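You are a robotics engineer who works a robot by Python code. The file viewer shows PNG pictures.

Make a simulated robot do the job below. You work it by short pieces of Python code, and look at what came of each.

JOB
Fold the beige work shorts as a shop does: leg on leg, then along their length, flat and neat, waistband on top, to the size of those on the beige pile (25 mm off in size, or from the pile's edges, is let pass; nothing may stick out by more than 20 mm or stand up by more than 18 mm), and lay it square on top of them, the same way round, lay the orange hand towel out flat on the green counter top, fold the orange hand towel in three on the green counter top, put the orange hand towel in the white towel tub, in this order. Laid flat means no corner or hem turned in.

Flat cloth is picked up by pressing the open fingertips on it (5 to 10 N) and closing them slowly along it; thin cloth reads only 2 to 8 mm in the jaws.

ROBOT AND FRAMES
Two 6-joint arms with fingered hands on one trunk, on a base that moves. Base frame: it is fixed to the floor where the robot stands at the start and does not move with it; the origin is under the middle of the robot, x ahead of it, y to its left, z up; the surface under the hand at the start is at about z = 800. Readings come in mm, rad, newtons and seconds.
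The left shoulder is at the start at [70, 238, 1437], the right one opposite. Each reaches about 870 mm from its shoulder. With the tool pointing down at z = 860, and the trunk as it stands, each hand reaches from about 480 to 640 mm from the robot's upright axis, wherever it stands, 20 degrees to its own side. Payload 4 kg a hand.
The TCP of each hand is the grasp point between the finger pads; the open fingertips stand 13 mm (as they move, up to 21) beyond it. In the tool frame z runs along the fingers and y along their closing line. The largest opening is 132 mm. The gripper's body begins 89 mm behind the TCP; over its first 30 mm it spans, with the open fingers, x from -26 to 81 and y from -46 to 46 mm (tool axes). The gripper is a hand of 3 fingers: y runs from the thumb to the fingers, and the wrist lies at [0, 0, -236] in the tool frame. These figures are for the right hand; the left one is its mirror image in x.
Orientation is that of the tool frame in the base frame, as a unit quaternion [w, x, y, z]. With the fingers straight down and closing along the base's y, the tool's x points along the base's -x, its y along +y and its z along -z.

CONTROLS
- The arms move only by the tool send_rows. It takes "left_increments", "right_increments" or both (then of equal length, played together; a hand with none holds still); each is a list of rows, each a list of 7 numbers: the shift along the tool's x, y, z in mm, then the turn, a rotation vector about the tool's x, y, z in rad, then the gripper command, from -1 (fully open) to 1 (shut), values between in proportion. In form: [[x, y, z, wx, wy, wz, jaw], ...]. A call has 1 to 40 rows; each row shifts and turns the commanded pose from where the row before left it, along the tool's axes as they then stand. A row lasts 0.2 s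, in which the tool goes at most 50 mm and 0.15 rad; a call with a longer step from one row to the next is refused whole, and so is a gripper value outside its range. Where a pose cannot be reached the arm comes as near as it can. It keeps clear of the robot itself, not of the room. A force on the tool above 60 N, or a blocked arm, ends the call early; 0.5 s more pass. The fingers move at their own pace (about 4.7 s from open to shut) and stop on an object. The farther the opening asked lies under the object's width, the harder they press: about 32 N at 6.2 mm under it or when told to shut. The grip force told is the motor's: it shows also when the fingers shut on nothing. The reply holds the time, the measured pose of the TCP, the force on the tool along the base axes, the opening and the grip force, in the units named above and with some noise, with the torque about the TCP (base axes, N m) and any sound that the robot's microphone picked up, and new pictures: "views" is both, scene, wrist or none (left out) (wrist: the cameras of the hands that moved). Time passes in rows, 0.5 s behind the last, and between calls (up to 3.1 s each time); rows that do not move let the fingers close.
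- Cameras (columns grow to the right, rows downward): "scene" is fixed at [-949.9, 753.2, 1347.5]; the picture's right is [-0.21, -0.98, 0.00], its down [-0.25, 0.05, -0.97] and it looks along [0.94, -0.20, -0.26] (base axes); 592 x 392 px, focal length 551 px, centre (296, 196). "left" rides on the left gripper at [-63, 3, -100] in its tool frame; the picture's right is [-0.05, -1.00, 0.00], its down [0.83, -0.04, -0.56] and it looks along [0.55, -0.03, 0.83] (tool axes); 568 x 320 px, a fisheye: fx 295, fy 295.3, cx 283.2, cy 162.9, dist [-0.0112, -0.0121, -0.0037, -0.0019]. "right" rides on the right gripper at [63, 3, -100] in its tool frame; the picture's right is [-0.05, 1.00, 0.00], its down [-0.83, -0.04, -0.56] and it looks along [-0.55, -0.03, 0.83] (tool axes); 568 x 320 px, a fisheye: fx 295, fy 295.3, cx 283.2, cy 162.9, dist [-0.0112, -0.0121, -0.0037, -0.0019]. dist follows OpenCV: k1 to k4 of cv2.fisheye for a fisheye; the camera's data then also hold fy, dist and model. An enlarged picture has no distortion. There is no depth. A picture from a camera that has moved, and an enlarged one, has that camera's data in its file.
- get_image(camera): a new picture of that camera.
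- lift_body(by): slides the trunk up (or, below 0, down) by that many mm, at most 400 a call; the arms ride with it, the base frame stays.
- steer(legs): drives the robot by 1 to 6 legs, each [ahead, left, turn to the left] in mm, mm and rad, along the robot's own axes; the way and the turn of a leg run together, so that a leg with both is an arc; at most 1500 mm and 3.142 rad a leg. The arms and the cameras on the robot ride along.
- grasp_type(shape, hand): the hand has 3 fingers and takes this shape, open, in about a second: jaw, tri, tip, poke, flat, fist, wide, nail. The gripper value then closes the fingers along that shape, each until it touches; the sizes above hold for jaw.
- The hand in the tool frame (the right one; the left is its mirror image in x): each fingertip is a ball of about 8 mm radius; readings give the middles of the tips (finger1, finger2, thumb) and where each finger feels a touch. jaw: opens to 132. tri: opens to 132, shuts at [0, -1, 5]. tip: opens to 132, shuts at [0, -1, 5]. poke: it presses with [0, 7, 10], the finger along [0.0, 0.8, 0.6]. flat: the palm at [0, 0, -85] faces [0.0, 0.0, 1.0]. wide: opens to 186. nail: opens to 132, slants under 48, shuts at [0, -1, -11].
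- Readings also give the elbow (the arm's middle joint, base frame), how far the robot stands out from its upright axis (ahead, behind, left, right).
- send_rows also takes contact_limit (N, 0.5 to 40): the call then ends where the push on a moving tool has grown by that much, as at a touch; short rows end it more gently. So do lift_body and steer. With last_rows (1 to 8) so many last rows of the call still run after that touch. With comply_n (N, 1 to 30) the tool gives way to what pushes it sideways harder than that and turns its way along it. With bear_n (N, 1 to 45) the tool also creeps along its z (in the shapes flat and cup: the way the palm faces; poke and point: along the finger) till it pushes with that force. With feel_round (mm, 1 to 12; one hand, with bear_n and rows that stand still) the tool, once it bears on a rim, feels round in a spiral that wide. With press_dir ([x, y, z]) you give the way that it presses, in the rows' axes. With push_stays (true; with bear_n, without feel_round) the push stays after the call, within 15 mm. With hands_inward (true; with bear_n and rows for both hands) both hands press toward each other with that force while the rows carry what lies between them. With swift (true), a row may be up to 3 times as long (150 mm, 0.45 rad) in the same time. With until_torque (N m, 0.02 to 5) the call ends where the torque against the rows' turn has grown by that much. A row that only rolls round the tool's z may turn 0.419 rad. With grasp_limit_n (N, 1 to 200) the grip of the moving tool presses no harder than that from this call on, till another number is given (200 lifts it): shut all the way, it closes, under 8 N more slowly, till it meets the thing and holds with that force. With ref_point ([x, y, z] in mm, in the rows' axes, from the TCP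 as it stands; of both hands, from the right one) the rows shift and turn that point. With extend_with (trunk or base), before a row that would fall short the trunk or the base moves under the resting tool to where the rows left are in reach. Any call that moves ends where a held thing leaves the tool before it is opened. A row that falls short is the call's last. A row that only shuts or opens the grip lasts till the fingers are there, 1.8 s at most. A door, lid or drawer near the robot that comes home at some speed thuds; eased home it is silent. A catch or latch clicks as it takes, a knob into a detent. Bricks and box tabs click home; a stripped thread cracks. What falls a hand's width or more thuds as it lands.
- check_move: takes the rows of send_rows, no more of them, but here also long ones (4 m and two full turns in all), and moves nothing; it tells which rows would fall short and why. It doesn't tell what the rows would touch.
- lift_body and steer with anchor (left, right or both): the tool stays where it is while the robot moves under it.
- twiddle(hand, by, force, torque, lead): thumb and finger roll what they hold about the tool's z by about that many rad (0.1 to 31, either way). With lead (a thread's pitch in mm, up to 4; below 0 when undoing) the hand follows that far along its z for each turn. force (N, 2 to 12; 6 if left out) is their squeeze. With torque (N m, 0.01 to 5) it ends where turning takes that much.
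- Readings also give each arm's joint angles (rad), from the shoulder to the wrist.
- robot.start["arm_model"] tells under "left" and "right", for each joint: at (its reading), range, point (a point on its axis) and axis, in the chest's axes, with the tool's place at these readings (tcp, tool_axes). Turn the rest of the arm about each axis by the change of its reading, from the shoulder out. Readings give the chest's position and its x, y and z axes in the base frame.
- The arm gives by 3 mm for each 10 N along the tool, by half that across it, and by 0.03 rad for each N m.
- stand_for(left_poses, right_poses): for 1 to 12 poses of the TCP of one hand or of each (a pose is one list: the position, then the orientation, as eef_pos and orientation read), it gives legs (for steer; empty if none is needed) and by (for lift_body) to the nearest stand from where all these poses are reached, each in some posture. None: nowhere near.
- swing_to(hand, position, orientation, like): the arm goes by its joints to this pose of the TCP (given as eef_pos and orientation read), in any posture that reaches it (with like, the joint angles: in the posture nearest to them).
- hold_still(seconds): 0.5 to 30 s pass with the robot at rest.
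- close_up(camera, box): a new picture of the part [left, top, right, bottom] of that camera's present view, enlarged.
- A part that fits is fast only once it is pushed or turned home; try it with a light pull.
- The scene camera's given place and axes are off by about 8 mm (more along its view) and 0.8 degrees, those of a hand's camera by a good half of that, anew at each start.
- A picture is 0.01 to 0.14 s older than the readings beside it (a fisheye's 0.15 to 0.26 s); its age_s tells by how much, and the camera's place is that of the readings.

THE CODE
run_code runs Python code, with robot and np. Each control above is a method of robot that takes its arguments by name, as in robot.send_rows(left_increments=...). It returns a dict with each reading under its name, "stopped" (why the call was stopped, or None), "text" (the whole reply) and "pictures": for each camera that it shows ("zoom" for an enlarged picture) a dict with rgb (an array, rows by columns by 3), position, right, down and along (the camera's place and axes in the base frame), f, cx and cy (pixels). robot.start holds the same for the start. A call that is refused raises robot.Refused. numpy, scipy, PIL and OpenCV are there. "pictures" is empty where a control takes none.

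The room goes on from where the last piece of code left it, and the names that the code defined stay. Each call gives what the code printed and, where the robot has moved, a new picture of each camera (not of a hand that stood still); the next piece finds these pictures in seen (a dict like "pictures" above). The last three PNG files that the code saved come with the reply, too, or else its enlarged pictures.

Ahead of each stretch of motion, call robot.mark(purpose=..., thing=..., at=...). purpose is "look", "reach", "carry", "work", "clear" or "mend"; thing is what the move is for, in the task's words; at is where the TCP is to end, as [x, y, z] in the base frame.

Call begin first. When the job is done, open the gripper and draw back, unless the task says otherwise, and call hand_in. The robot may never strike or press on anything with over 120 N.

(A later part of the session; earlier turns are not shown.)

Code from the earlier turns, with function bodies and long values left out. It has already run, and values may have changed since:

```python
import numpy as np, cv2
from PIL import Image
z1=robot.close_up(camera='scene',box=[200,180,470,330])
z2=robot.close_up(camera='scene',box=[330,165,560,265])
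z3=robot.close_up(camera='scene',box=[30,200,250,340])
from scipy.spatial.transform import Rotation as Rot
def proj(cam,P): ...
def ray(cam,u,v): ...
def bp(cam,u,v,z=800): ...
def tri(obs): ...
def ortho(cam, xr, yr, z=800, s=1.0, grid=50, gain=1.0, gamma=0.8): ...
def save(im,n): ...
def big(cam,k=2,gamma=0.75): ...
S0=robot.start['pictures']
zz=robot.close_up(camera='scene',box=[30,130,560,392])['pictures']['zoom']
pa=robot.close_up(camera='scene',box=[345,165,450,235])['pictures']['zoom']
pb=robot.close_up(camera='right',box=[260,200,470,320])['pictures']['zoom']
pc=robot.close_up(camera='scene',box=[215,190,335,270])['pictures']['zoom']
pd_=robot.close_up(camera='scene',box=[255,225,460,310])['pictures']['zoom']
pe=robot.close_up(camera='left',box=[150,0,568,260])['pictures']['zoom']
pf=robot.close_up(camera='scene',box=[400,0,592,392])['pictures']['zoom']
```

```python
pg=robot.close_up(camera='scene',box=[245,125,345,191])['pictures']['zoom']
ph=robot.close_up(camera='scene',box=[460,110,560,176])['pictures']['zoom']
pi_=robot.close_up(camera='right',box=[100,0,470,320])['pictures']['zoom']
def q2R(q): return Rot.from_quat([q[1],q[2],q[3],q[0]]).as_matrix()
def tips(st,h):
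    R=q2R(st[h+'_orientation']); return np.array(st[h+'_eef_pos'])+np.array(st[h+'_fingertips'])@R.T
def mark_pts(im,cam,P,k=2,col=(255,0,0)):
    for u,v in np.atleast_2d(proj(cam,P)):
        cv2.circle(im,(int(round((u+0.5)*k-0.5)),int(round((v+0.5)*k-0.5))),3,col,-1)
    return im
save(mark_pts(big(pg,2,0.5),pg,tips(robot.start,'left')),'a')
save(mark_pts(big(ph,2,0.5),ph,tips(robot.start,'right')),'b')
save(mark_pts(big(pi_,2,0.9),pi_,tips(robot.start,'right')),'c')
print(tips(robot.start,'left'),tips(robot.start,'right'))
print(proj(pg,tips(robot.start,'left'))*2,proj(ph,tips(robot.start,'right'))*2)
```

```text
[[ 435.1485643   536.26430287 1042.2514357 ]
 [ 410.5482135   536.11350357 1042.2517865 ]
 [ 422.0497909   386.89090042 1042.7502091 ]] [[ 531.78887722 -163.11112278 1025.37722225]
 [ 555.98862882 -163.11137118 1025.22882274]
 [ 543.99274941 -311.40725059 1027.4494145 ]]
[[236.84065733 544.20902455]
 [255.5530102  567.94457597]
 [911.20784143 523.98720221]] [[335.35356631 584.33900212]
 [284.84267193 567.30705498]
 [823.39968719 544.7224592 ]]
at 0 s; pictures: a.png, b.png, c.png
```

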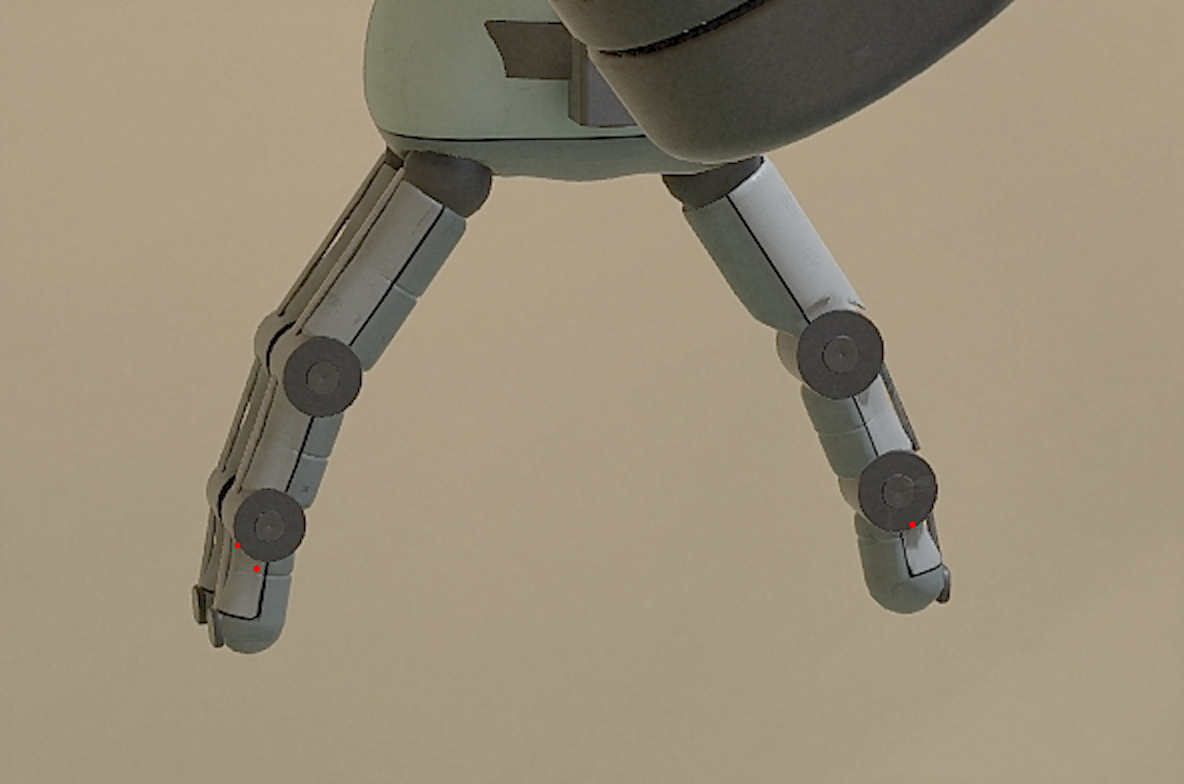

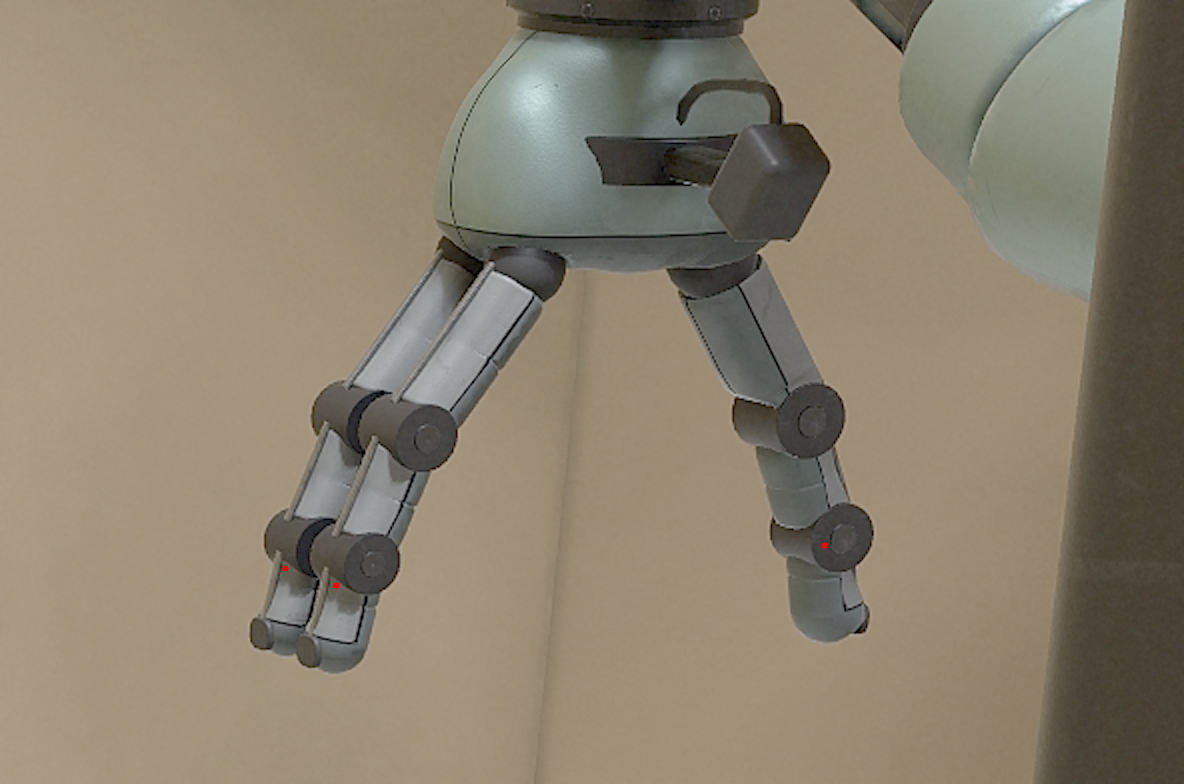

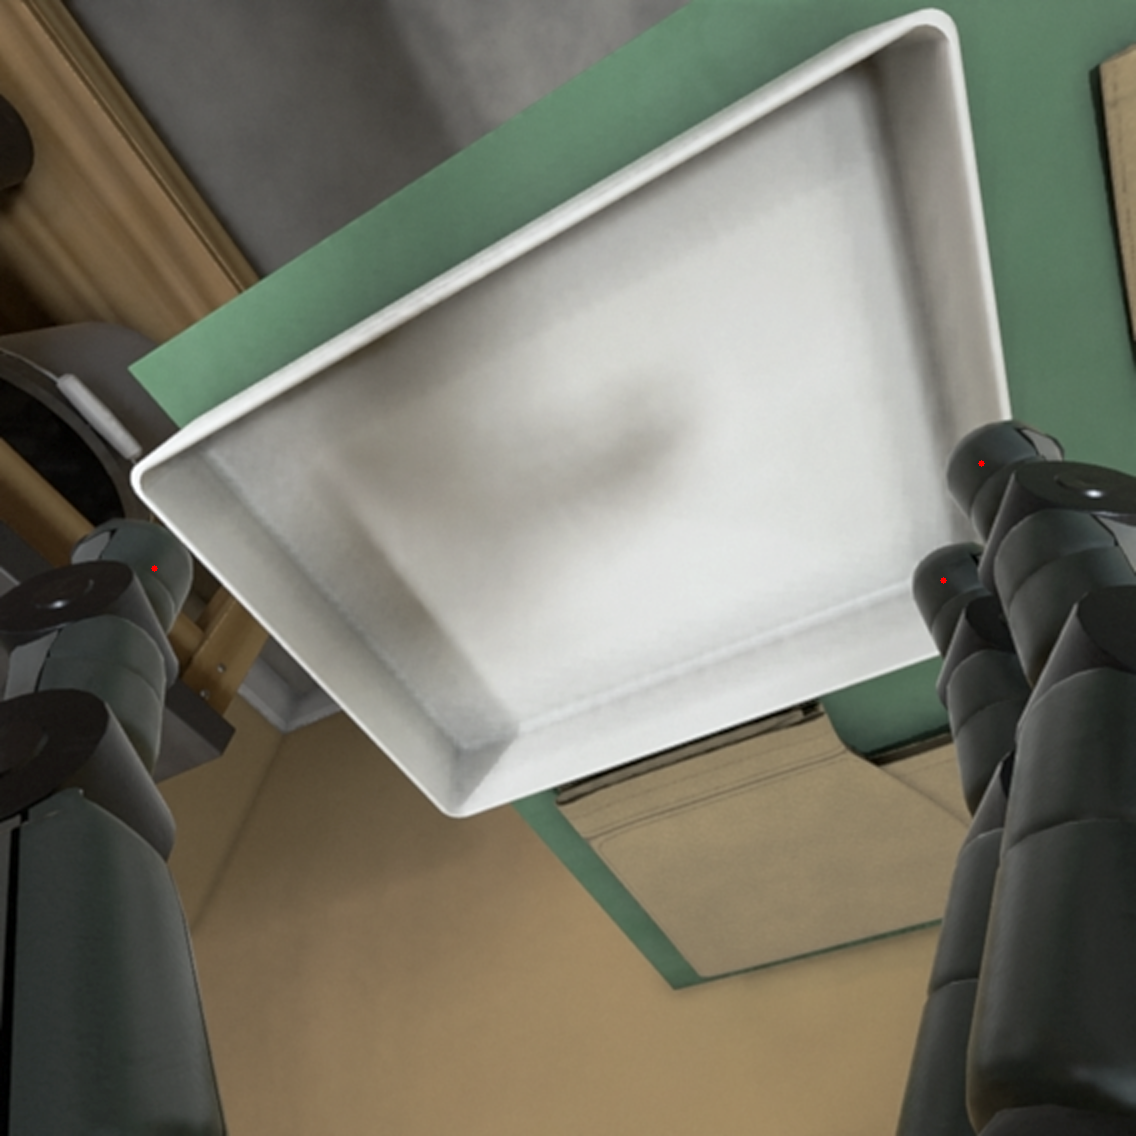

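```python
from scipy.optimize import least_squares
def corr(cam,p):
    c=dict(cam); B=np.stack([cam['right'],cam['down'],cam['along']],1)
    U,_,Vt=np.linalg.svd(B); B=U@Vt
    c['position']=cam['position']+B@p[:3]
    B2=B@Rot.from_rotvec(p[3:]).as_matrix()
    c['right'],c['down'],c['along']=B2[:,0],B2[:,1],B2[:,2]
    return c
def h2(u,v,k=2): return ((u+.5)/k-.5,(v+.5)/k-.5)
Z2=z2['pictures']['zoom']; Z3=z3['pictures']['zoom']
OBS=[]  # (point name, cam name, cam, u, v, sigma px)
def add(n,cn,c,u,v,k=2,s=1.0): OBS.append((n,cn,c,*h2(u,v,k),s))
for n,a,b in [('hLo',(122,558),(150,935)),('hLi',(631,409),(419,843)),('hRi',(746,374),(501,816)),('hRo',(1128,245),(912,686)),('crotch',(421,277),(431,587))]:
    add(n,'scene',pd_,*a,s=1.2); add(n,'left',pe,*b,s=0.7)
add('hRo','right',pi_,1100,68,s=2)
add('Tj','scene',pd_,160,162)
add('tubNL','right',pi_,944,14,s=2); add('tubNL','scene',Z2,388,221,1,s=2)
add('tubFR','right',pi_,455,817,s=1); add('tubFR','scene',Z2,381,134,1,s=2)
add('tubNR','right',pi_,132,480); add('tubFL','scene',Z2,216,172,1)
add('pFR','right',pb,361,778); add('pFR','scene',pa,640,211,s=3)
add('pX','right',pb,686,397); add('pX','scene',pa,665,430,s=3)
add('pSR','right',pb,158,530,s=1.5); add('pSR','scene',pa,1125,337,s=3)
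add('cNR','right',pi_,129,368); add('cFR','right',pb,313,801)
add('cFL','scene',Z3,35,160,1); add('cNL','scene',pf,278,739)
add('e1','scene',pd_,0,750); add('e2','scene',pd_,1183,345); add('e3','left',pe,20,1034); add('e4','left',pe,1080,722); add('e5','right',pi_,690,1)
add('b1','scene',pc,0,316); add('b2','scene',pc,1183,81); add('b3','right',pb,795,684)
add('Lf2','scene',pg,250,618,s=2); add('Lt','scene',pg,902,575,s=2); add('Rf1','scene',ph,332,642,s=2); add('Rt','scene',ph,823,610,s=2)
tl,tr=tips(robot.start,'left'),tips(robot.start,'right')
KNOWN={'Lf2':tl[1],'Lt':tl[2],'Rf1':tr[0],'Rt':tr[2]}
ZOFF={'hLo':(6,3),'hLi':(4,2),'hRi':(4,2),'hRo':(6,3),'crotch':(4,2),'Tj':(5,2)}
for n in ['cNR','cFR','cFL','cNL','e1','e2','e3','e4','e5','b1','b2','b3']: ZOFF[n]=(0,0.3)
def BA(extra=None,zprior=(800,5)):
    names=sorted({o[0] for o in OBS}); ix={n:i for i,n in enumerate(names)}
    X0=np.zeros((len(names),3))
    for n in names:
        o=[o for o in OBS if o[0]==n][0]
        X0[ix[n]]=KNOWN[n] if n in KNOWN else bp(o[2],o[3],o[4],810)
    x0=np.r_[np.zeros(18),800,0.43,316,1000,X0.ravel()]
    def f(x):
        C={'scene':x[:6],'left':x[6:12],'right':x[12:18]}; zt,th,uf,ub=x[18:22]; X=x[22:].reshape(-1,3)
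        r=[]
        for n,cn,c,u,v,s in OBS: r+=list((proj(corr(c,C[cn]),X[ix[n]])-[u,v])/s)
        r+=list(x[:3]/[5,5,8])+list(x[3:6]/0.009)
        for a in (6,12): r+=list(x[a:a+3]/2.7)+list(x[a+3:a+6]/0.005)
        r.append((zt-zprior[0])/zprior[1])
        for n,p in KNOWN.items(): r+=list((X[ix[n]]-p)/1.0)
        for n,(o,s) in ZOFF.items(): r.append((X[ix[n],2]-zt-o)/s)
        U=np.array([np.cos(th),np.sin(th),0]); V=np.array([-np.sin(th),np.cos(th),0])
        for n in ['cNR','cNL','e1','e2','e3','e4','e5']: r.append((X[ix[n]]@U-uf)/0.5)
        for n in ['cFR','cFL','b1','b2','b3']: r.append((X[ix[n]]@U-ub)/0.5)
        r.append((X[ix['cNR']]-X[ix['cFR']])@V/.5); r.append((X[ix['cNL']]-X[ix['cFL']])@V/.5)
        for n in ['tubFR','tubNR','tubFL']: r.append((X[ix[n],2]-X[ix['tubNL'],2])/.5)
        return np.array(r)
    s=least_squares(f,x0,loss='soft_l1',f_scale=2); x=s.x
    return x,names,s
x,names,s=BA()
np.set_printoptions(precision=3,suppress=True,linewidth=150)
print(s.cost,x[:22])
CORR={'scene':x[:6],'left':x[6:12],'right':x[12:18]}
TH=x[19]; RT=Rot.from_euler('z',TH).as_matrix()
for n,p in zip(names,x[22:].reshape(-1,3)): print(n,p.round(1),(RT.T@p).round(1))
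print(np.round(s.fun[:2*len(OBS)],1))
```

```text
7.167320148215934 [   2.521   -2.448    1.633    0.006   -0.      -0.004   -1.983   -0.578   -0.623   -0.001   -0.003   -0.002    0.958   -0.977    1.242    0.001
    0.      -0.001  798.79     0.432  324.998 1029.787]
Lf2 [ 410.5  535.8 1042.4] [ 597.2  314.6 1042.4]
Lt [ 422.2  387.2 1043.1] [ 545.5  174.7 1043.1]
Rf1 [ 531.8 -163.1 1025.6] [ 414.6 -370.9 1025.6]
Rt [ 543.7 -311.6 1026.9] [ 363.2 -510.7 1026.9]
Tj [718.  434.8 803.8] [834.1  94.1 803.8]
b1 [836.7 644.7 798.8] [1029.8  234.9  798.8]
b2 [1060.4  159.7  798.8] [1029.8 -299.1  798.8]
b3 [1095.9   82.8  798.8] [1029.8 -383.9  798.8]
cFL [ 610.6 1134.7  798.7] [1029.7  774.7  798.7]
cFR [1205.1 -154.1  798.8] [1029.8 -644.7  798.8]
cNL [-29.4 839.6 798.8] [325.  774.7 798.8]
cNR [ 565.1 -449.3  798.8] [ 324.9 -644.7  798.8]
crotch [508.9 340.9 803. ] [604.9  96.4 803. ]
e1 [ 74.1 615.3 798.8] [325.  527.7 798.8]
e2 [355.4   5.4 798.8] [ 325.  -144.   798.8]
e3 [ 22.  728.2 798.8] [325.  652.  798.8]
e4 [ 449.2 -197.6  798.8] [ 325.1 -367.6  798.8]
e5 [ 441.2 -180.7  798.8] [ 324.9 -348.9  798.8]
hLi [322.3 294.3 802.9] [415.9 132.2 802.9]
hLo [204.9 547.5 807. ] [415.4 411.4 807. ]
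hRi [351.6 228.9 802.8] [415.1  60.6 802.8]
hRo [469.4 -24.8 808.4] [ 415.9 -219.2  808.4]
pFR [1113.9 -138.6  830.4] [ 953.4 -592.4  830.4]
pSR [ 915.9 -232.9  826.6] [ 734.1 -595.1  826.6]
pX [845.3 -34.9 825.8] [ 753.  -385.7  825.8]
tubFL [690.8  -3.3 860.5] [ 625.9 -292.3  860.5]
tubFR [ 837.6 -318.1  860.5] [ 627.4 -639.7  860.5]
tubNL [ 455.8 -111.3  860.5] [ 367.3 -292.   860.5]
tubNR [ 597.6 -427.8  860.5] [ 363.5 -638.8  860.5]
[ 0.3  0.2 -0.4 -0.2  0.   0.  -0.  -0.  -0.5  0.3  0.5  0.3  0.5 -0.4 -0.5 -0.9  0.2  0.  -0.1 -0.1 -0.1 -0.6  0.   0.   0.1  0.   0.2 -0.1 -0.4
 -0.3 -1.  -0.3  0.  -0.  -0.   0.   0.   0.1  0.1  0.2 -0.1 -0.1 -0.2 -0.3  0.3  0.5  0.6  0.8  0.3  0.1 -0.1  0.1 -0.3 -0.7  0.2 -0.1  0.   0.
 -0.1 -0.2  0.2  0.6  0.3  1.   0.1  0.1  0.   0.1  0.   0.1 -0.1 -0.2 -0.3  0.2  0.3  0.3 -0.   0.2 -0.3 -0.6]
at 0 s; pictures: none, as the robot has not moved
```

```python
ZT=799.0
def T2B(p): return np.asarray(p,float)@RT.T
def B2T(p): return np.asarray(p,float)@RT
def camT(cam,cn):
    c=corr(cam,CORR[cn])
    for k in ('position','right','down','along'): c[k]=B2T(c[k])
    return c
def pt(cam,cn,u,v,z,k=2): return bp(camT(cam,cn),*h2(u,v,k),z).round(1)
save(ortho(camT(pb,'right'),(640,1050),(-680,-230),z=828,s=2,grid=50,gamma=0.9),'a')
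save(ortho(camT(pa,'scene'),(640,1050),(-680,-230),z=828,s=2,grid=50,gamma=0.6),'b')
Z1=z1['pictures']['zoom']
save(ortho(camT(Z1,'scene'),(300,1050),(-350,500),z=804,s=1.3,grid=50,gamma=0.6),'c')
print('waist R',pt(pb,'right',100,462,828),'waist L',pt(pb,'right',584,302,828),'seamL',pt(pb,'right',623,362,828))
print('far L',pt(pa,'scene',88,330,829),'hem outer',pt(pa,'scene',421,490,820),pt(pa,'scene',484,481,824),'bottom',pt(pa,'scene',395,529,801),pt(pa,'scene',465,519,804))
```

```text
waist R [ 682.6 -595.2  828. ] waist L [ 684.6 -406.1  828. ] seamL [ 720.8 -401.8  828. ]
far L [ 948.  -313.8  829. ] hem outer [ 762.1 -284.9  820. ] [ 747.8 -298.   824. ] bottom [ 781.7 -294.4  801. ] [ 769.4 -313.1  804. ]
at 0 s; pictures: a.png, b.png, c.png
```

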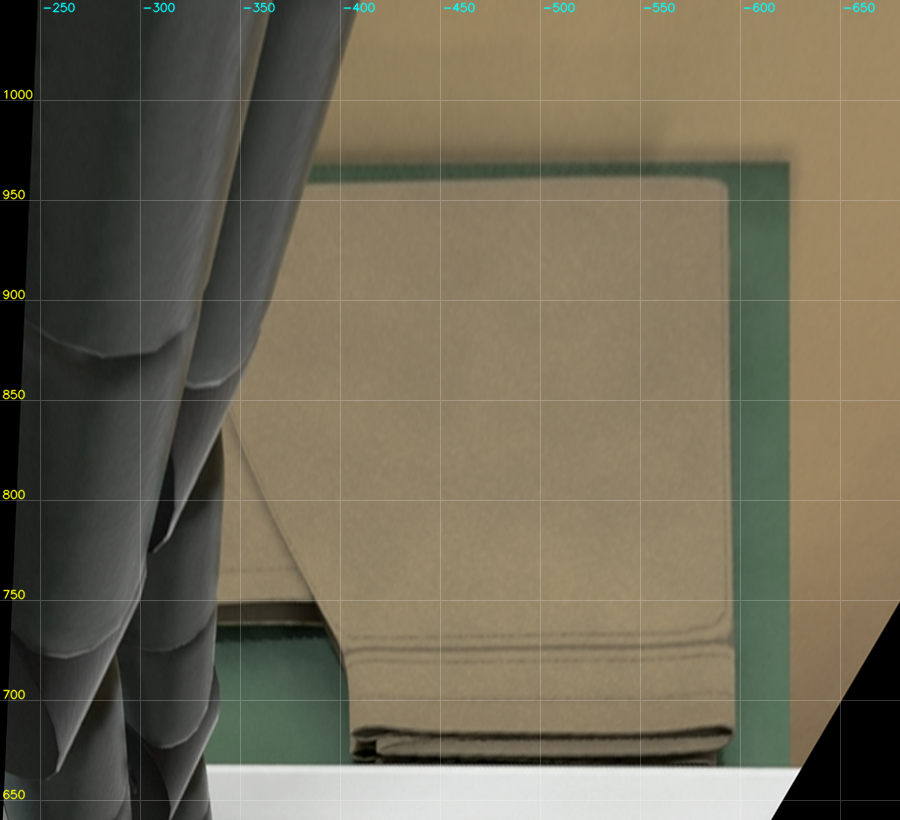

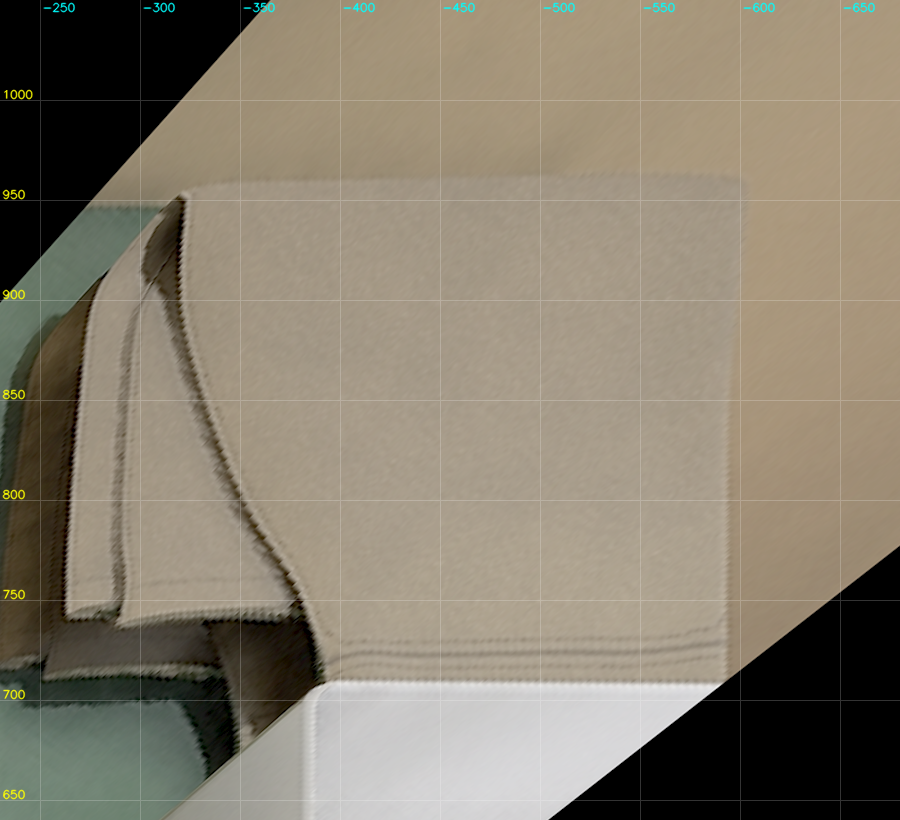

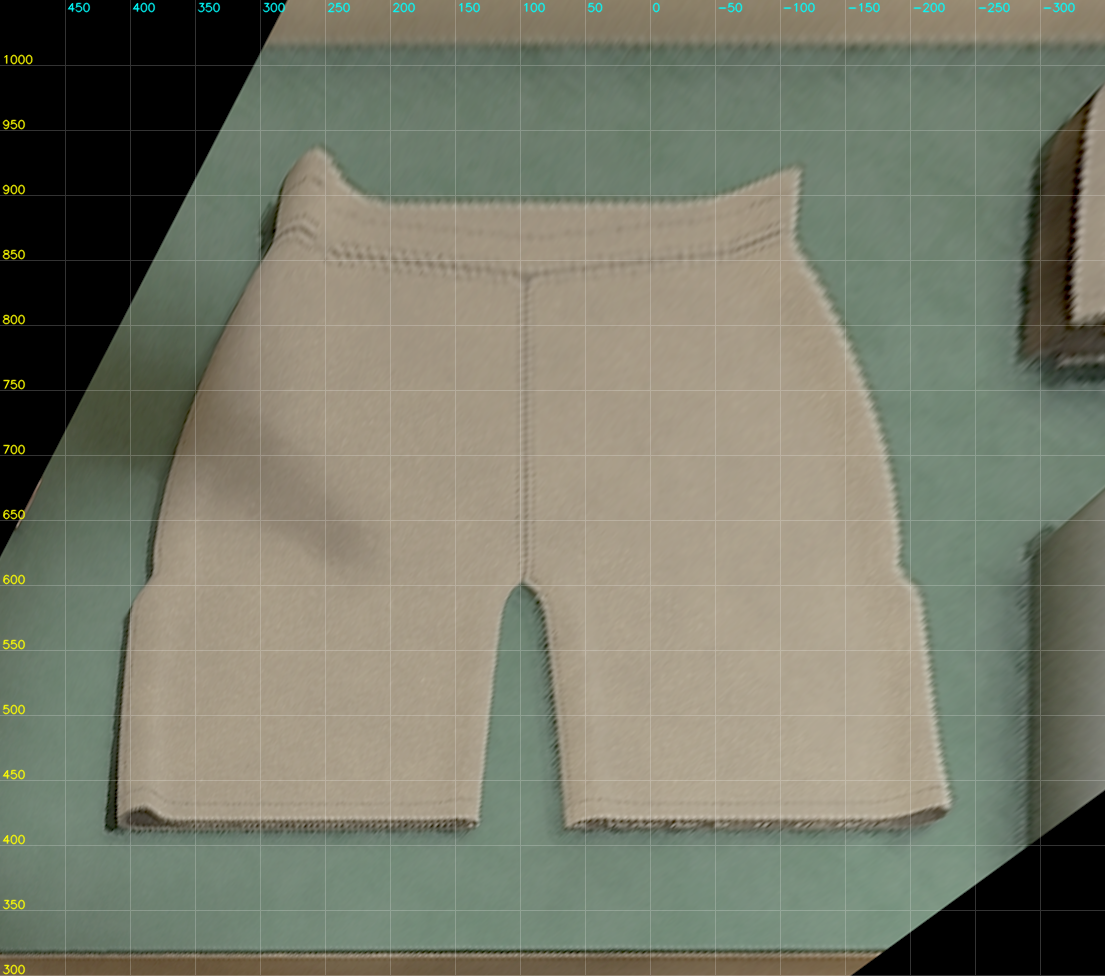

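```python
AM=robot.start['arm_model']
def rodr(a,t):
    K=np.array([[0,-a[2],a[1]],[a[2],0,-a[0]],[-a[1],a[0],0]]); return np.eye(3)+np.sin(t)*K+(1-np.cos(t))*K@K
ARM={}
for h in AM:
    m=AM[h]; ax=np.array(m['axis'],float); n=np.linalg.norm(ax,axis=1); ax[n>0]/=n[n>0,None]
    U,_,Vt=np.linalg.svd(np.array(m['tool_axes']).T)
    ARM[h]=dict(at=np.array(m['at']),pt=np.array(m['point']),ax=ax,rng=np.array(m['range']),tcp=np.array(m['tcp']),R=U@Vt)
IDX=[0,1,3,4,5,6]
def fk(h,q):
    m=ARM[h]; R=np.eye(3); t=np.zeros(3); P=[];A=[]
    for i in IDX:
        P.append(R@m['pt'][i]+t); A.append(R@m['ax'][i])
        Ri=rodr(m['ax'][i],q[i]-m['at'][i]); ti=m['pt'][i]-Ri@m['pt'][i]
        t=R@ti+t; R=R@Ri
    return R@m['tcp']+t,R@m['R'],np.array(P),np.array(A)
def ik(h,p,R,q0,it=60):
    q=np.array(q0,float); m=ARM[h]
    for _ in range(it):
        pp,RR,P,A=fk(h,q)
        e=np.r_[(p-pp)/300,Rot.from_matrix(R@RR.T).as_rotvec()]
        if np.linalg.norm(e)<1e-4: break
        J=np.vstack([np.cross(A,pp-P).T/300,A.T])
        dq=J.T@np.linalg.solve(J@J.T+1e-3*np.eye(6),e)
        dq*=min(1,0.4/np.abs(dq).max())
        q[IDX]+=dq; q=np.clip(q,m['rng'][:,0],m['rng'][:,1])
    return q,np.linalg.norm(e)*300
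def margin(h,q):
    r=ARM[h]['rng'][IDX]; return np.min(np.minimum(q[IDX]-r[:,0],r[:,1]-q[IDX]))
def toolR(yaw,lean=0,leandir=0):
    # yaw: direction of tool y (angle from +x); lean: fingers lean by 'lean' toward direction leandir
    y=np.array([np.cos(yaw),np.sin(yaw),0]); z=np.array([0,0,-1.]); x=np.cross(y,z)
    R=np.stack([x,y,z],1)
    ax=np.array([np.sin(leandir),-np.cos(leandir),0])
    return rodr(ax,lean)@R
print(toolR(np.pi/2,0.3,0))
qr=np.array(robot.start['right_joint angles'])
for zc in (1437,1350,1280,1200,1130):
    print('chest',zc)
    for x in range(800,100,-50):
        row=''
        for y in range(400,-750,-50):
            best=None
            for q0 in ([0.5,0.3,0,1.5,0,-1.8,-1.5],[0.3,1.0,0,1.5,-1.0,-1.6,-1.5]):
                q,e=ik('right',np.array([x,y,810-zc]),toolR(np.pi/2),q0,25)
                if e<2: best=q;break
            row+=' .' if best is None else '%2d'%min(9,int(margin('right',best)*20))
        print(x,row)
```

```text
[[-0.955  0.     0.296]
 [ 0.     1.     0.   ]
 [-0.296  0.    -0.955]]
chest 1437
800  . . . . . . . . . . . . . . . . . . . . . . .
750  . . . . . . . . . . . . . . . . . . . . . . .
700  . . . . . . . . . . . . . . . . . . . . . . .
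650  . . . . . . . . . . . . . . . . . . . . . . .
600  . . . . . . . . . . . . . . . . . . . . . . .
550  . . . . . . . . . . 3 5 6 8 9 9 . . . . . . .
500  . . . . . . . . 0 1 2 4 6 8 9 9 9 9 3 . . . .
450  . . . . . . . . . 0 2 4 6 8 9 9 9 9 9 9 . . .
400  . . . . . . . . . . 1 3 6 8 9 9 9 9 9 9 9 . .
350  . . . . . . . . . . 0 2 5 8 9 9 9 9 9 9 9 7 .
300  . . . . . . . . . . . 2 5 8 9 9 9 9 9 9 9 9 .
250  . . . . . . . . . . . 1 5 8 9 9 9 9 9 9 9 9 8
200  . . . . . . . . . . . 0 4 8 9 9 9 9 9 9 9 9 9
150  . . . . . . . . . . . 0 4 7 7 7 6 6 6 6 7 9 9
chest 1350
800  . . . . . . . . . . . . . . . . . . . . . . .
750  . . . . . . . . . . . . . . . . . . . . . . .
700  . . . . . . . . . . . . . . . . . . . . . . .
650  . . . . . . . . . . . . . . . . . . . . . . .
600  . . . . . . . . . . 3 4 6 8 9 9 7 . . . . . .
550  . . . . . . . . . 0 2 4 6 8 8 9 9 9 9 . . . .
500  . . . . . . . . . . 1 3 6 7 7 7 8 9 9 9 3 . .
450  . . . . . . . . . . 0 3 5 6 6 7 8 9 9 9 9 3 .
400  . . . . . . . . . . . 2 5 5 6 7 8 9 9 9 9 9 .
350  . . . . . . . . . . . 0 4 5 6 7 9 9 9 9 9 9 9
300  . . . . . . . . . . . . 4 6 7 9 9 9 9 9 9 9 9
250  . . . . . . . . . . . . 3 7 7 8 9 8 7 6 7 9 9
200  . . . . . . . . . . . . 2 5 5 6 5 2 . . . . 8
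150  . . . . . . . . . . . . 2 4 4 3 0 . . . . . .
chest 1280
800  . . . . . . . . . . . . . . . . . . . . . . .
750  . . . . . . . . . . . . . . . . . . . . . . .
700  . . . . . . . . . . . . . . . . . . . . . . .
650  . . . . . . . . . . . 5 6 8 9 4 . . . . . . .
600  . . . . . . . . 0 1 2 4 6 6 6 7 8 9 4 . . . .
550  . . . . . . . . . 0 1 3 4 4 4 5 5 7 8 9 . . .
500  . . . . . . . . . . 0 3 2 2 3 3 4 5 7 8 9 . .
450  . . . . . . . . . . . 2 2 1 2 3 4 6 7 8 9 9 .
400  . . . . . . . . . . . 0 1 1 2 3 5 7 9 9 9 9 9
350  . . . . . . . . . . . . 1 1 2 4 7 9 9 9 9 9 9
300  . . . . . . . . . . . . 2 1 3 6 8 9 . . . . 9
250  . . . . . . . . . . . . 1 3 3 4 . . . . . . .
200  . . . . . . . . . . . . . 1 1 2 . . . . . . .
150  . . . . . . . . . . . . . . 0 . . . . . . . .
chest 1200
800  . . . . . . . . . . . . . . . . . . . . . . .
750  . . . . . . . . . . . . . . . . . . . . . . .
700  . . . . . . . . . . . . . . . . . . . . . . .
650  . . . . . . . . . 1 3 4 5 5 5 6 7 3 . . . . .
600  . . . . . . . . . 0 2 2 2 2 2 2 3 4 6 6 . . .
550  . . . . . . . . . . 1 0 0 . 0 0 1 2 4 5 7 . .
500  . . . . . . . . . . . . . . . . 0 2 3 4 5 7 .
450  . . . . . . . . . . . . . . . . 1 2 4 5 6 7 8
400  . . . . . . . . . . . . . . . 0 3 6 8 9 9 9 8
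350  . . . . . . . . . . . . . . . 2 7 . . . . . 9
300  . . . . . . . . . . . . . . 0 3 . . . . . . .
250  . . . . . . . . . . . . . . . . . . . . . . .
200  . . . . . . . . . . . . . . . . . . . . . . .
150  . . . . . . . . . . . . . . . . . . . . . . .
chest 1130
800  . . . . . . . . . . . . . . . . . . . . . . .
750  . . . . . . . . . . . . . . . . . . . . . . .
700  . . . . . . . . . . . . 3 3 . . . . . . . . .
650  . . . . . . . . 0 1 2 2 1 1 1 2 3 5 . . . . .
600  . . . . . . . . . 0 . . . . . . 0 1 2 5 . . .
550  . . . . . . . . . . . . . . . . . . 0 2 4 3 .
500  . . . . . . . . . . . . . . . . . . 0 1 2 4 4
450  . . . . . . . . . . . . . . . . . 0 2 3 4 4 5
400  . . . . . . . . . . . . . . . . 1 5 9 . 9 9 6
350  . . . . . . . . . . . . . . . 1 . . . . . . .
300  . . . . . . . . . . . . . . . . . . . . . . .
250  . . . . . . . . . . . . . . . . . . . . . . .
200  . . . . . . . . . . . . . . . . . . . . . . .
150  . . . . . . . . . . . . . . . . . . . . . . .
at 0 s; pictures: none, as the robot has not moved
```

```python
r1=robot.close_up(camera='right',box=[0,0,280,320])['pictures']['zoom']
l1=robot.close_up(camera='left',box=[300,100,568,320])['pictures']['zoom']
l2=robot.close_up(camera='left',box=[0,120,450,320])['pictures']['zoom']
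save(big(r1,2,0.6),'a');save(big(l1,2,0.6),'b');save(big(l2,2,0.6),'c')
for p in (r1,l1,l2): print({a:(b if a!='rgb' else b.shape) for a,b in p.items()})
```

```text
{'position': array([ 481.3, -232.4, 1131.5]), 'right': array([ 0.053,  0.999, -0.002]), 'down': array([ 0.831, -0.043,  0.555]), 'along': array([ 0.554, -0.031, -0.832]), 'f': 132.4, 'cx': 283.8, 'cy': 283.8, 'age_s': 0.23, 'rgb': (568, 568, 3)}
{'position': array([ 485.2,  464.6, 1148.6]), 'right': array([ 0.05 , -0.999,  0.002]), 'down': array([-0.831, -0.04 ,  0.555]), 'along': array([-0.554, -0.03 , -0.832]), 'f': 227.6, 'cx': 79.7, 'cy': 79.7, 'age_s': 0.199, 'rgb': (568, 568, 3)}
{'position': array([ 485.2,  464.6, 1148.6]), 'right': array([ 0.05 , -0.999,  0.002]), 'down': array([-0.831, -0.04 ,  0.555]), 'along': array([-0.554, -0.03 , -0.832]), 'f': 197.6, 'cx': 423.6, 'cy': 144.0, 'age_s': 0.199, 'rgb': (568, 568, 3)}
at 0 s; pictures: a.png, b.png, c.png
```

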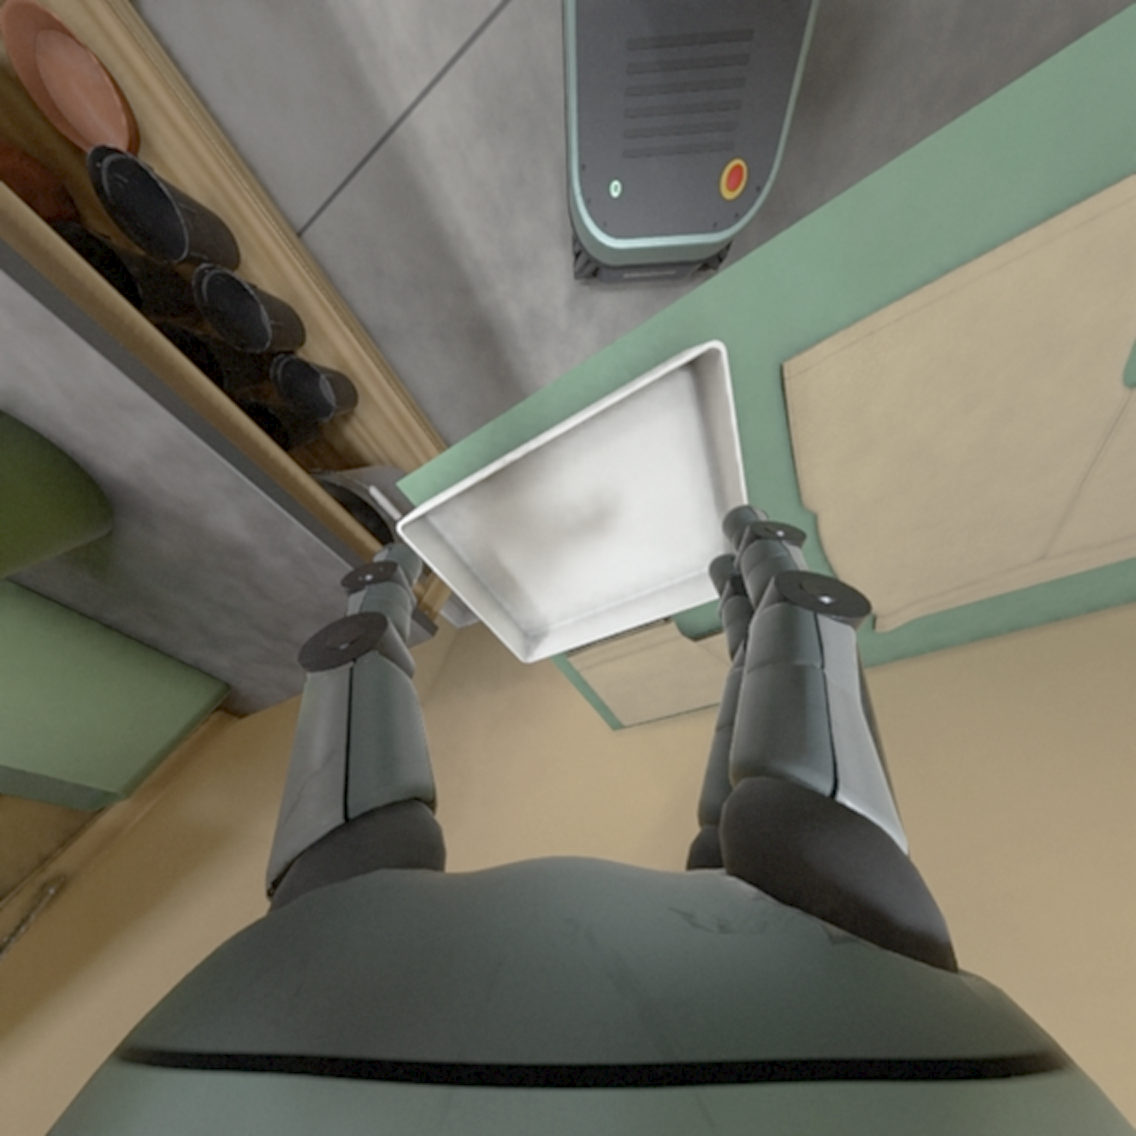

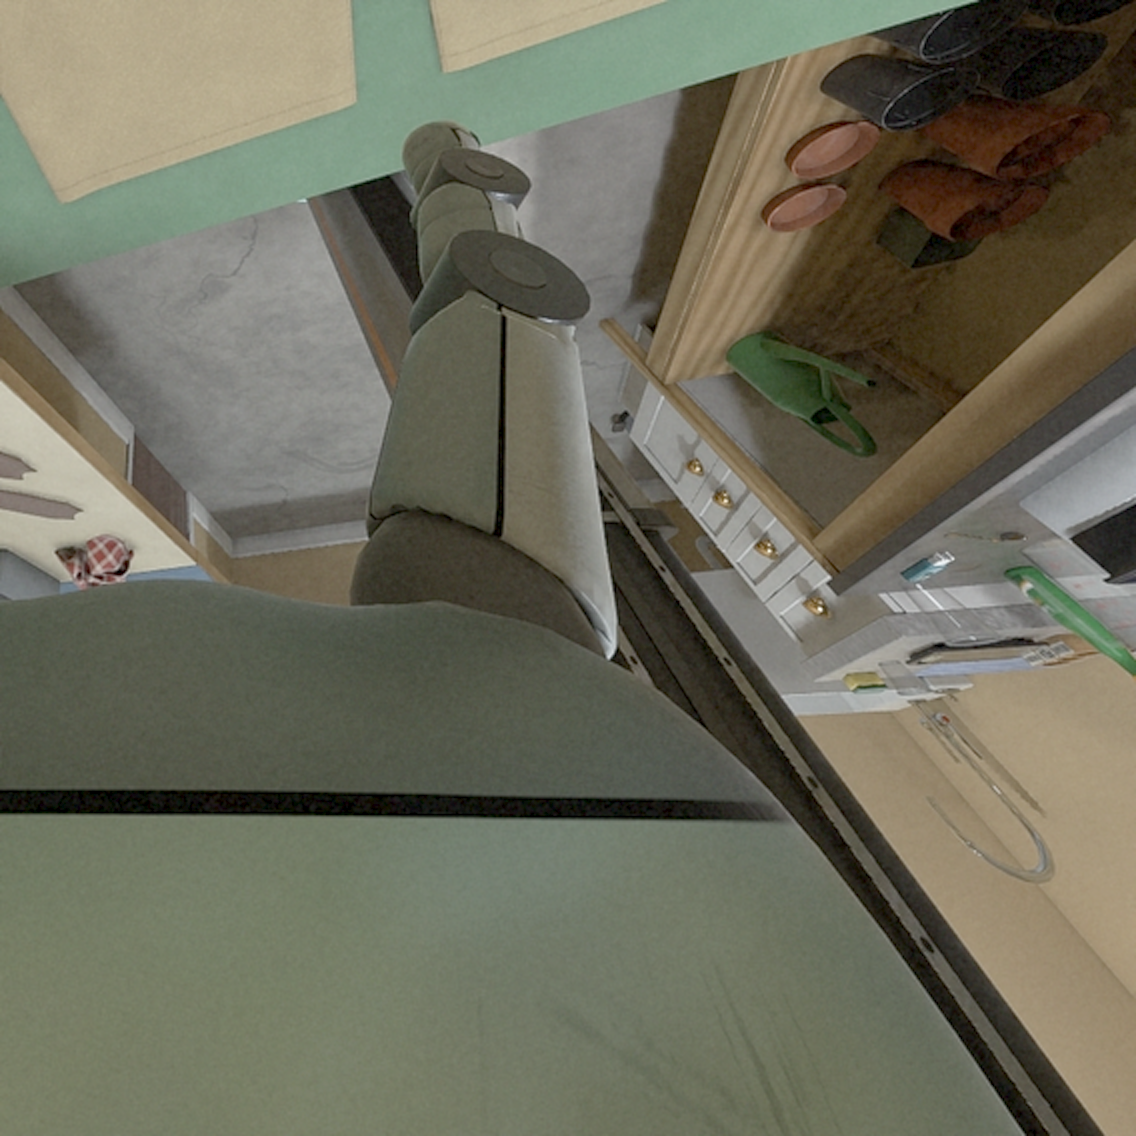

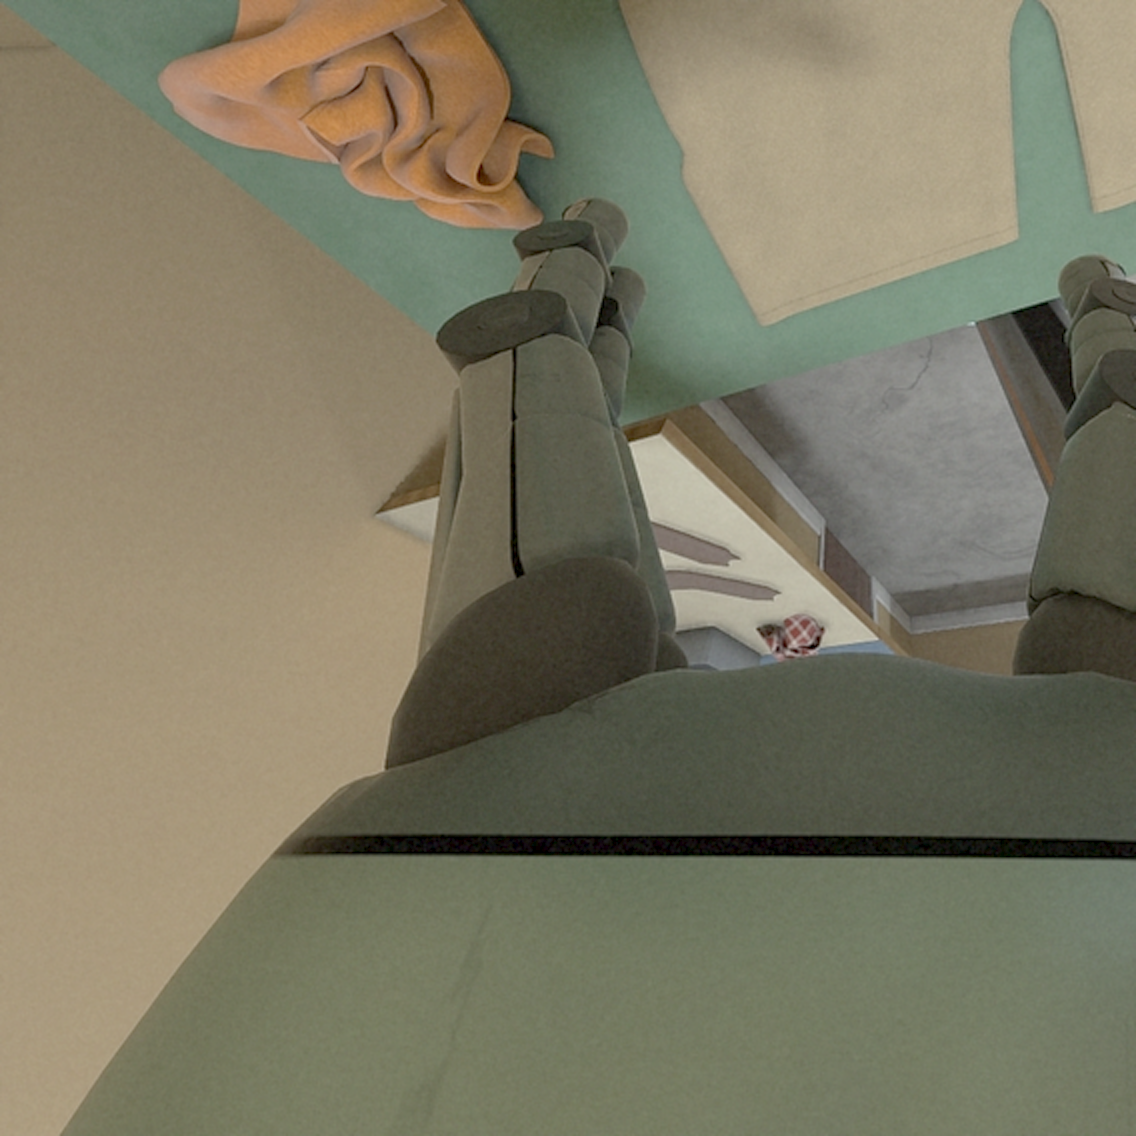

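```python
cr=corr(r1,CORR['right'])
for z in (0,200,300):
    print('z',z,[bp(cr,*h2(u,v),z)[:2].round() for u,v in [(650,245),(575,275),(725,265),(567,150),(790,130),(563,0),(820,0)]])
print('bench shelf edge')
for z in (100,200): print(z,pt(r1,'right',130,0,z),pt(r1,'right',447,445,z),pt(l1,'left',740,72,z),pt(l1,'left',645,365,z))
print('bench top edge')
for z in (750,800,850,900): print(z,pt(r1,'right',0,240,z),pt(r1,'right',437,625,z),pt(l1,'left',1135,365,z),pt(l1,'left',830,585,z))
print('leg',pt(pf,'scene',1020,780,200),pt(pf,'scene',1000,590,90))
print(tri([(camT(l2,'left'),*h2(662,433)),(camT(pf,'scene'),*h2(424,709))]))
for z in (650,700,750): print(pt(l2,'left',662,433,z),pt(l2,'left',877,640,z),pt(l2,'left',375,515,z))
print(pt(l2,'left',700,405,0),pt(l2,'left',820,565,0),pt(l2,'left',910,630,0))
# column edge
for u,v in [(1122,5),(1078,505),(1057,540),(1040,770)]:
    d=ray(corr(pf,CORR['scene']),*h2(u,v)); c=pf['position']; t=(100-c[1])/d[1]; print('col at y=100',(c+t*d).round())
for u,v in [(968,183),(1060,196),(938,80)]:
    d=ray(corr(pf,CORR['scene']),*h2(u,v)); c=pf['position']; t=(120-c[1])/d[1]; print('chest at y=120',(c+t*d).round())
```

```text
z 0 [array([148.,  16.]), array([ 196., -198.]), array([199., 238.]), array([ -21., -210.]), array([-21., 334.]), array([-207., -208.]), array([-178.,  333.])]
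z 200 [array([207., -28.]), array([ 246., -204.]), array([249., 155.]), array([  68., -214.]), array([ 68., 234.]), array([ -85., -213.]), array([-61., 233.])]
z 300 [array([237., -50.]), array([ 272., -207.]), array([274., 113.]), array([ 112., -216.]), array([113., 184.]), array([ -24., -215.]), array([ -3., 183.])]
bench shelf edge
100 [-610.1 -868.1  100. ] [ 277.8 -870.   100. ] [-302.2 -932.8  100. ] [-1634.4  -934.8   100. ]
200 [-517.9 -823.8  200. ] [ 283.8 -825.5  200. ] [-212.7 -822.9  200. ] [-1417.9  -824.7   200. ]
bench top edge
750 [ -16.7 -832.8  750. ] [ 562.8 -828.2  750. ] [-499.  -900.4  750. ] [-1630.7  -883.3   750. ]
800 [  30.2 -777.4  800. ] [ 533.5 -773.4  800. ] [-356.6 -759.9  800. ] [-1346.4  -745.    800. ]
850 [  77.2 -722.   850. ] [ 504.2 -718.6  850. ] [-214.2 -619.4  850. ] [-1062.1  -606.6   850. ]
900 [ 124.1 -666.6  900. ] [ 474.9 -663.8  900. ] [ -71.8 -478.9  900. ] [-777.9 -468.3  900. ]
leg [ 367.4 -556.5  200. ] [  985.8 -1451.4    90. ]
(array([290.043, 644.652, 798.961]), [1.7402015620788487, 1.7402015620787696])
[141.7 822.6 650. ] [-1184.4   834.5   650. ] [ 137.1 1680.5  650. ]
[191.4 762.2 700. ] [-1001.9   772.9   700. ] [ 187.2 1534.1  700. ]
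[241.  701.8 750. ] [-819.3  711.3  750. ] [ 237.3 1387.7  750. ]
[-403.3 1333.9    0. ] [-2037.9  1493.2     0. ] [-3426.1  1298.5     0. ]
col at y=100 [ -69.  100. 1433.]
col at y=100 [-90. 100. 986.]
col at y=100 [-66. 100. 941.]
col at y=100 [-81. 100. 697.]
chest at y=120 [ 118.  120. 1271.]
chest at y=120 [ -41.  120. 1270.]
chest at y=120 [ 197.  120. 1377.]
at 0 s; pictures: none, as the robot has not moved
```

```python
l3=robot.close_up(camera='left',box=[350,150,480,300])['pictures']['zoom']
s3=robot.close_up(camera='scene',box=[480,230,592,392])['pictures']['zoom']
r3=robot.close_up(camera='right',box=[180,0,568,120])['pictures']['zoom']
save(big(l3,2,0.55),'a');save(big(s3,2,0.45),'b');save(big(r3,2,0.6),'c')
for p in (l3,s3,r3): print({a:(b if a!='rgb' else b.shape) for a,b in p.items()})
```

```text
{'position': array([ 485.2,  464.6, 1148.6]), 'right': array([ 0.05 , -0.999,  0.002]), 'down': array([-0.831, -0.04 ,  0.555]), 'along': array([-0.554, -0.03 , -0.832]), 'f': 847.0, 'cx': -190.3, 'cy': 44.1, 'age_s': 0.199, 'rgb': (568, 568, 3)}
{'position': array([-949.9,  753.2, 1347.5]), 'right': array([-0.211, -0.977,  0.   ]), 'down': array([-0.252,  0.054, -0.966]), 'along': array([ 0.945, -0.204, -0.257]), 'f': 1333.3, 'cx': -124.2, 'cy': -82.3, 'age_s': 0.014, 'rgb': (392, 592, 3)}
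{'position': array([ 481.3, -232.4, 1131.5]), 'right': array([ 0.053,  0.999, -0.002]), 'down': array([ 0.831, -0.043,  0.555]), 'along': array([ 0.554, -0.031, -0.832]), 'f': 222.0, 'cx': 91.7, 'cy': 475.9, 'age_s': 0.23, 'rgb': (568, 568, 3)}
at 0 s; pictures: a.png, b.png, c.png
```

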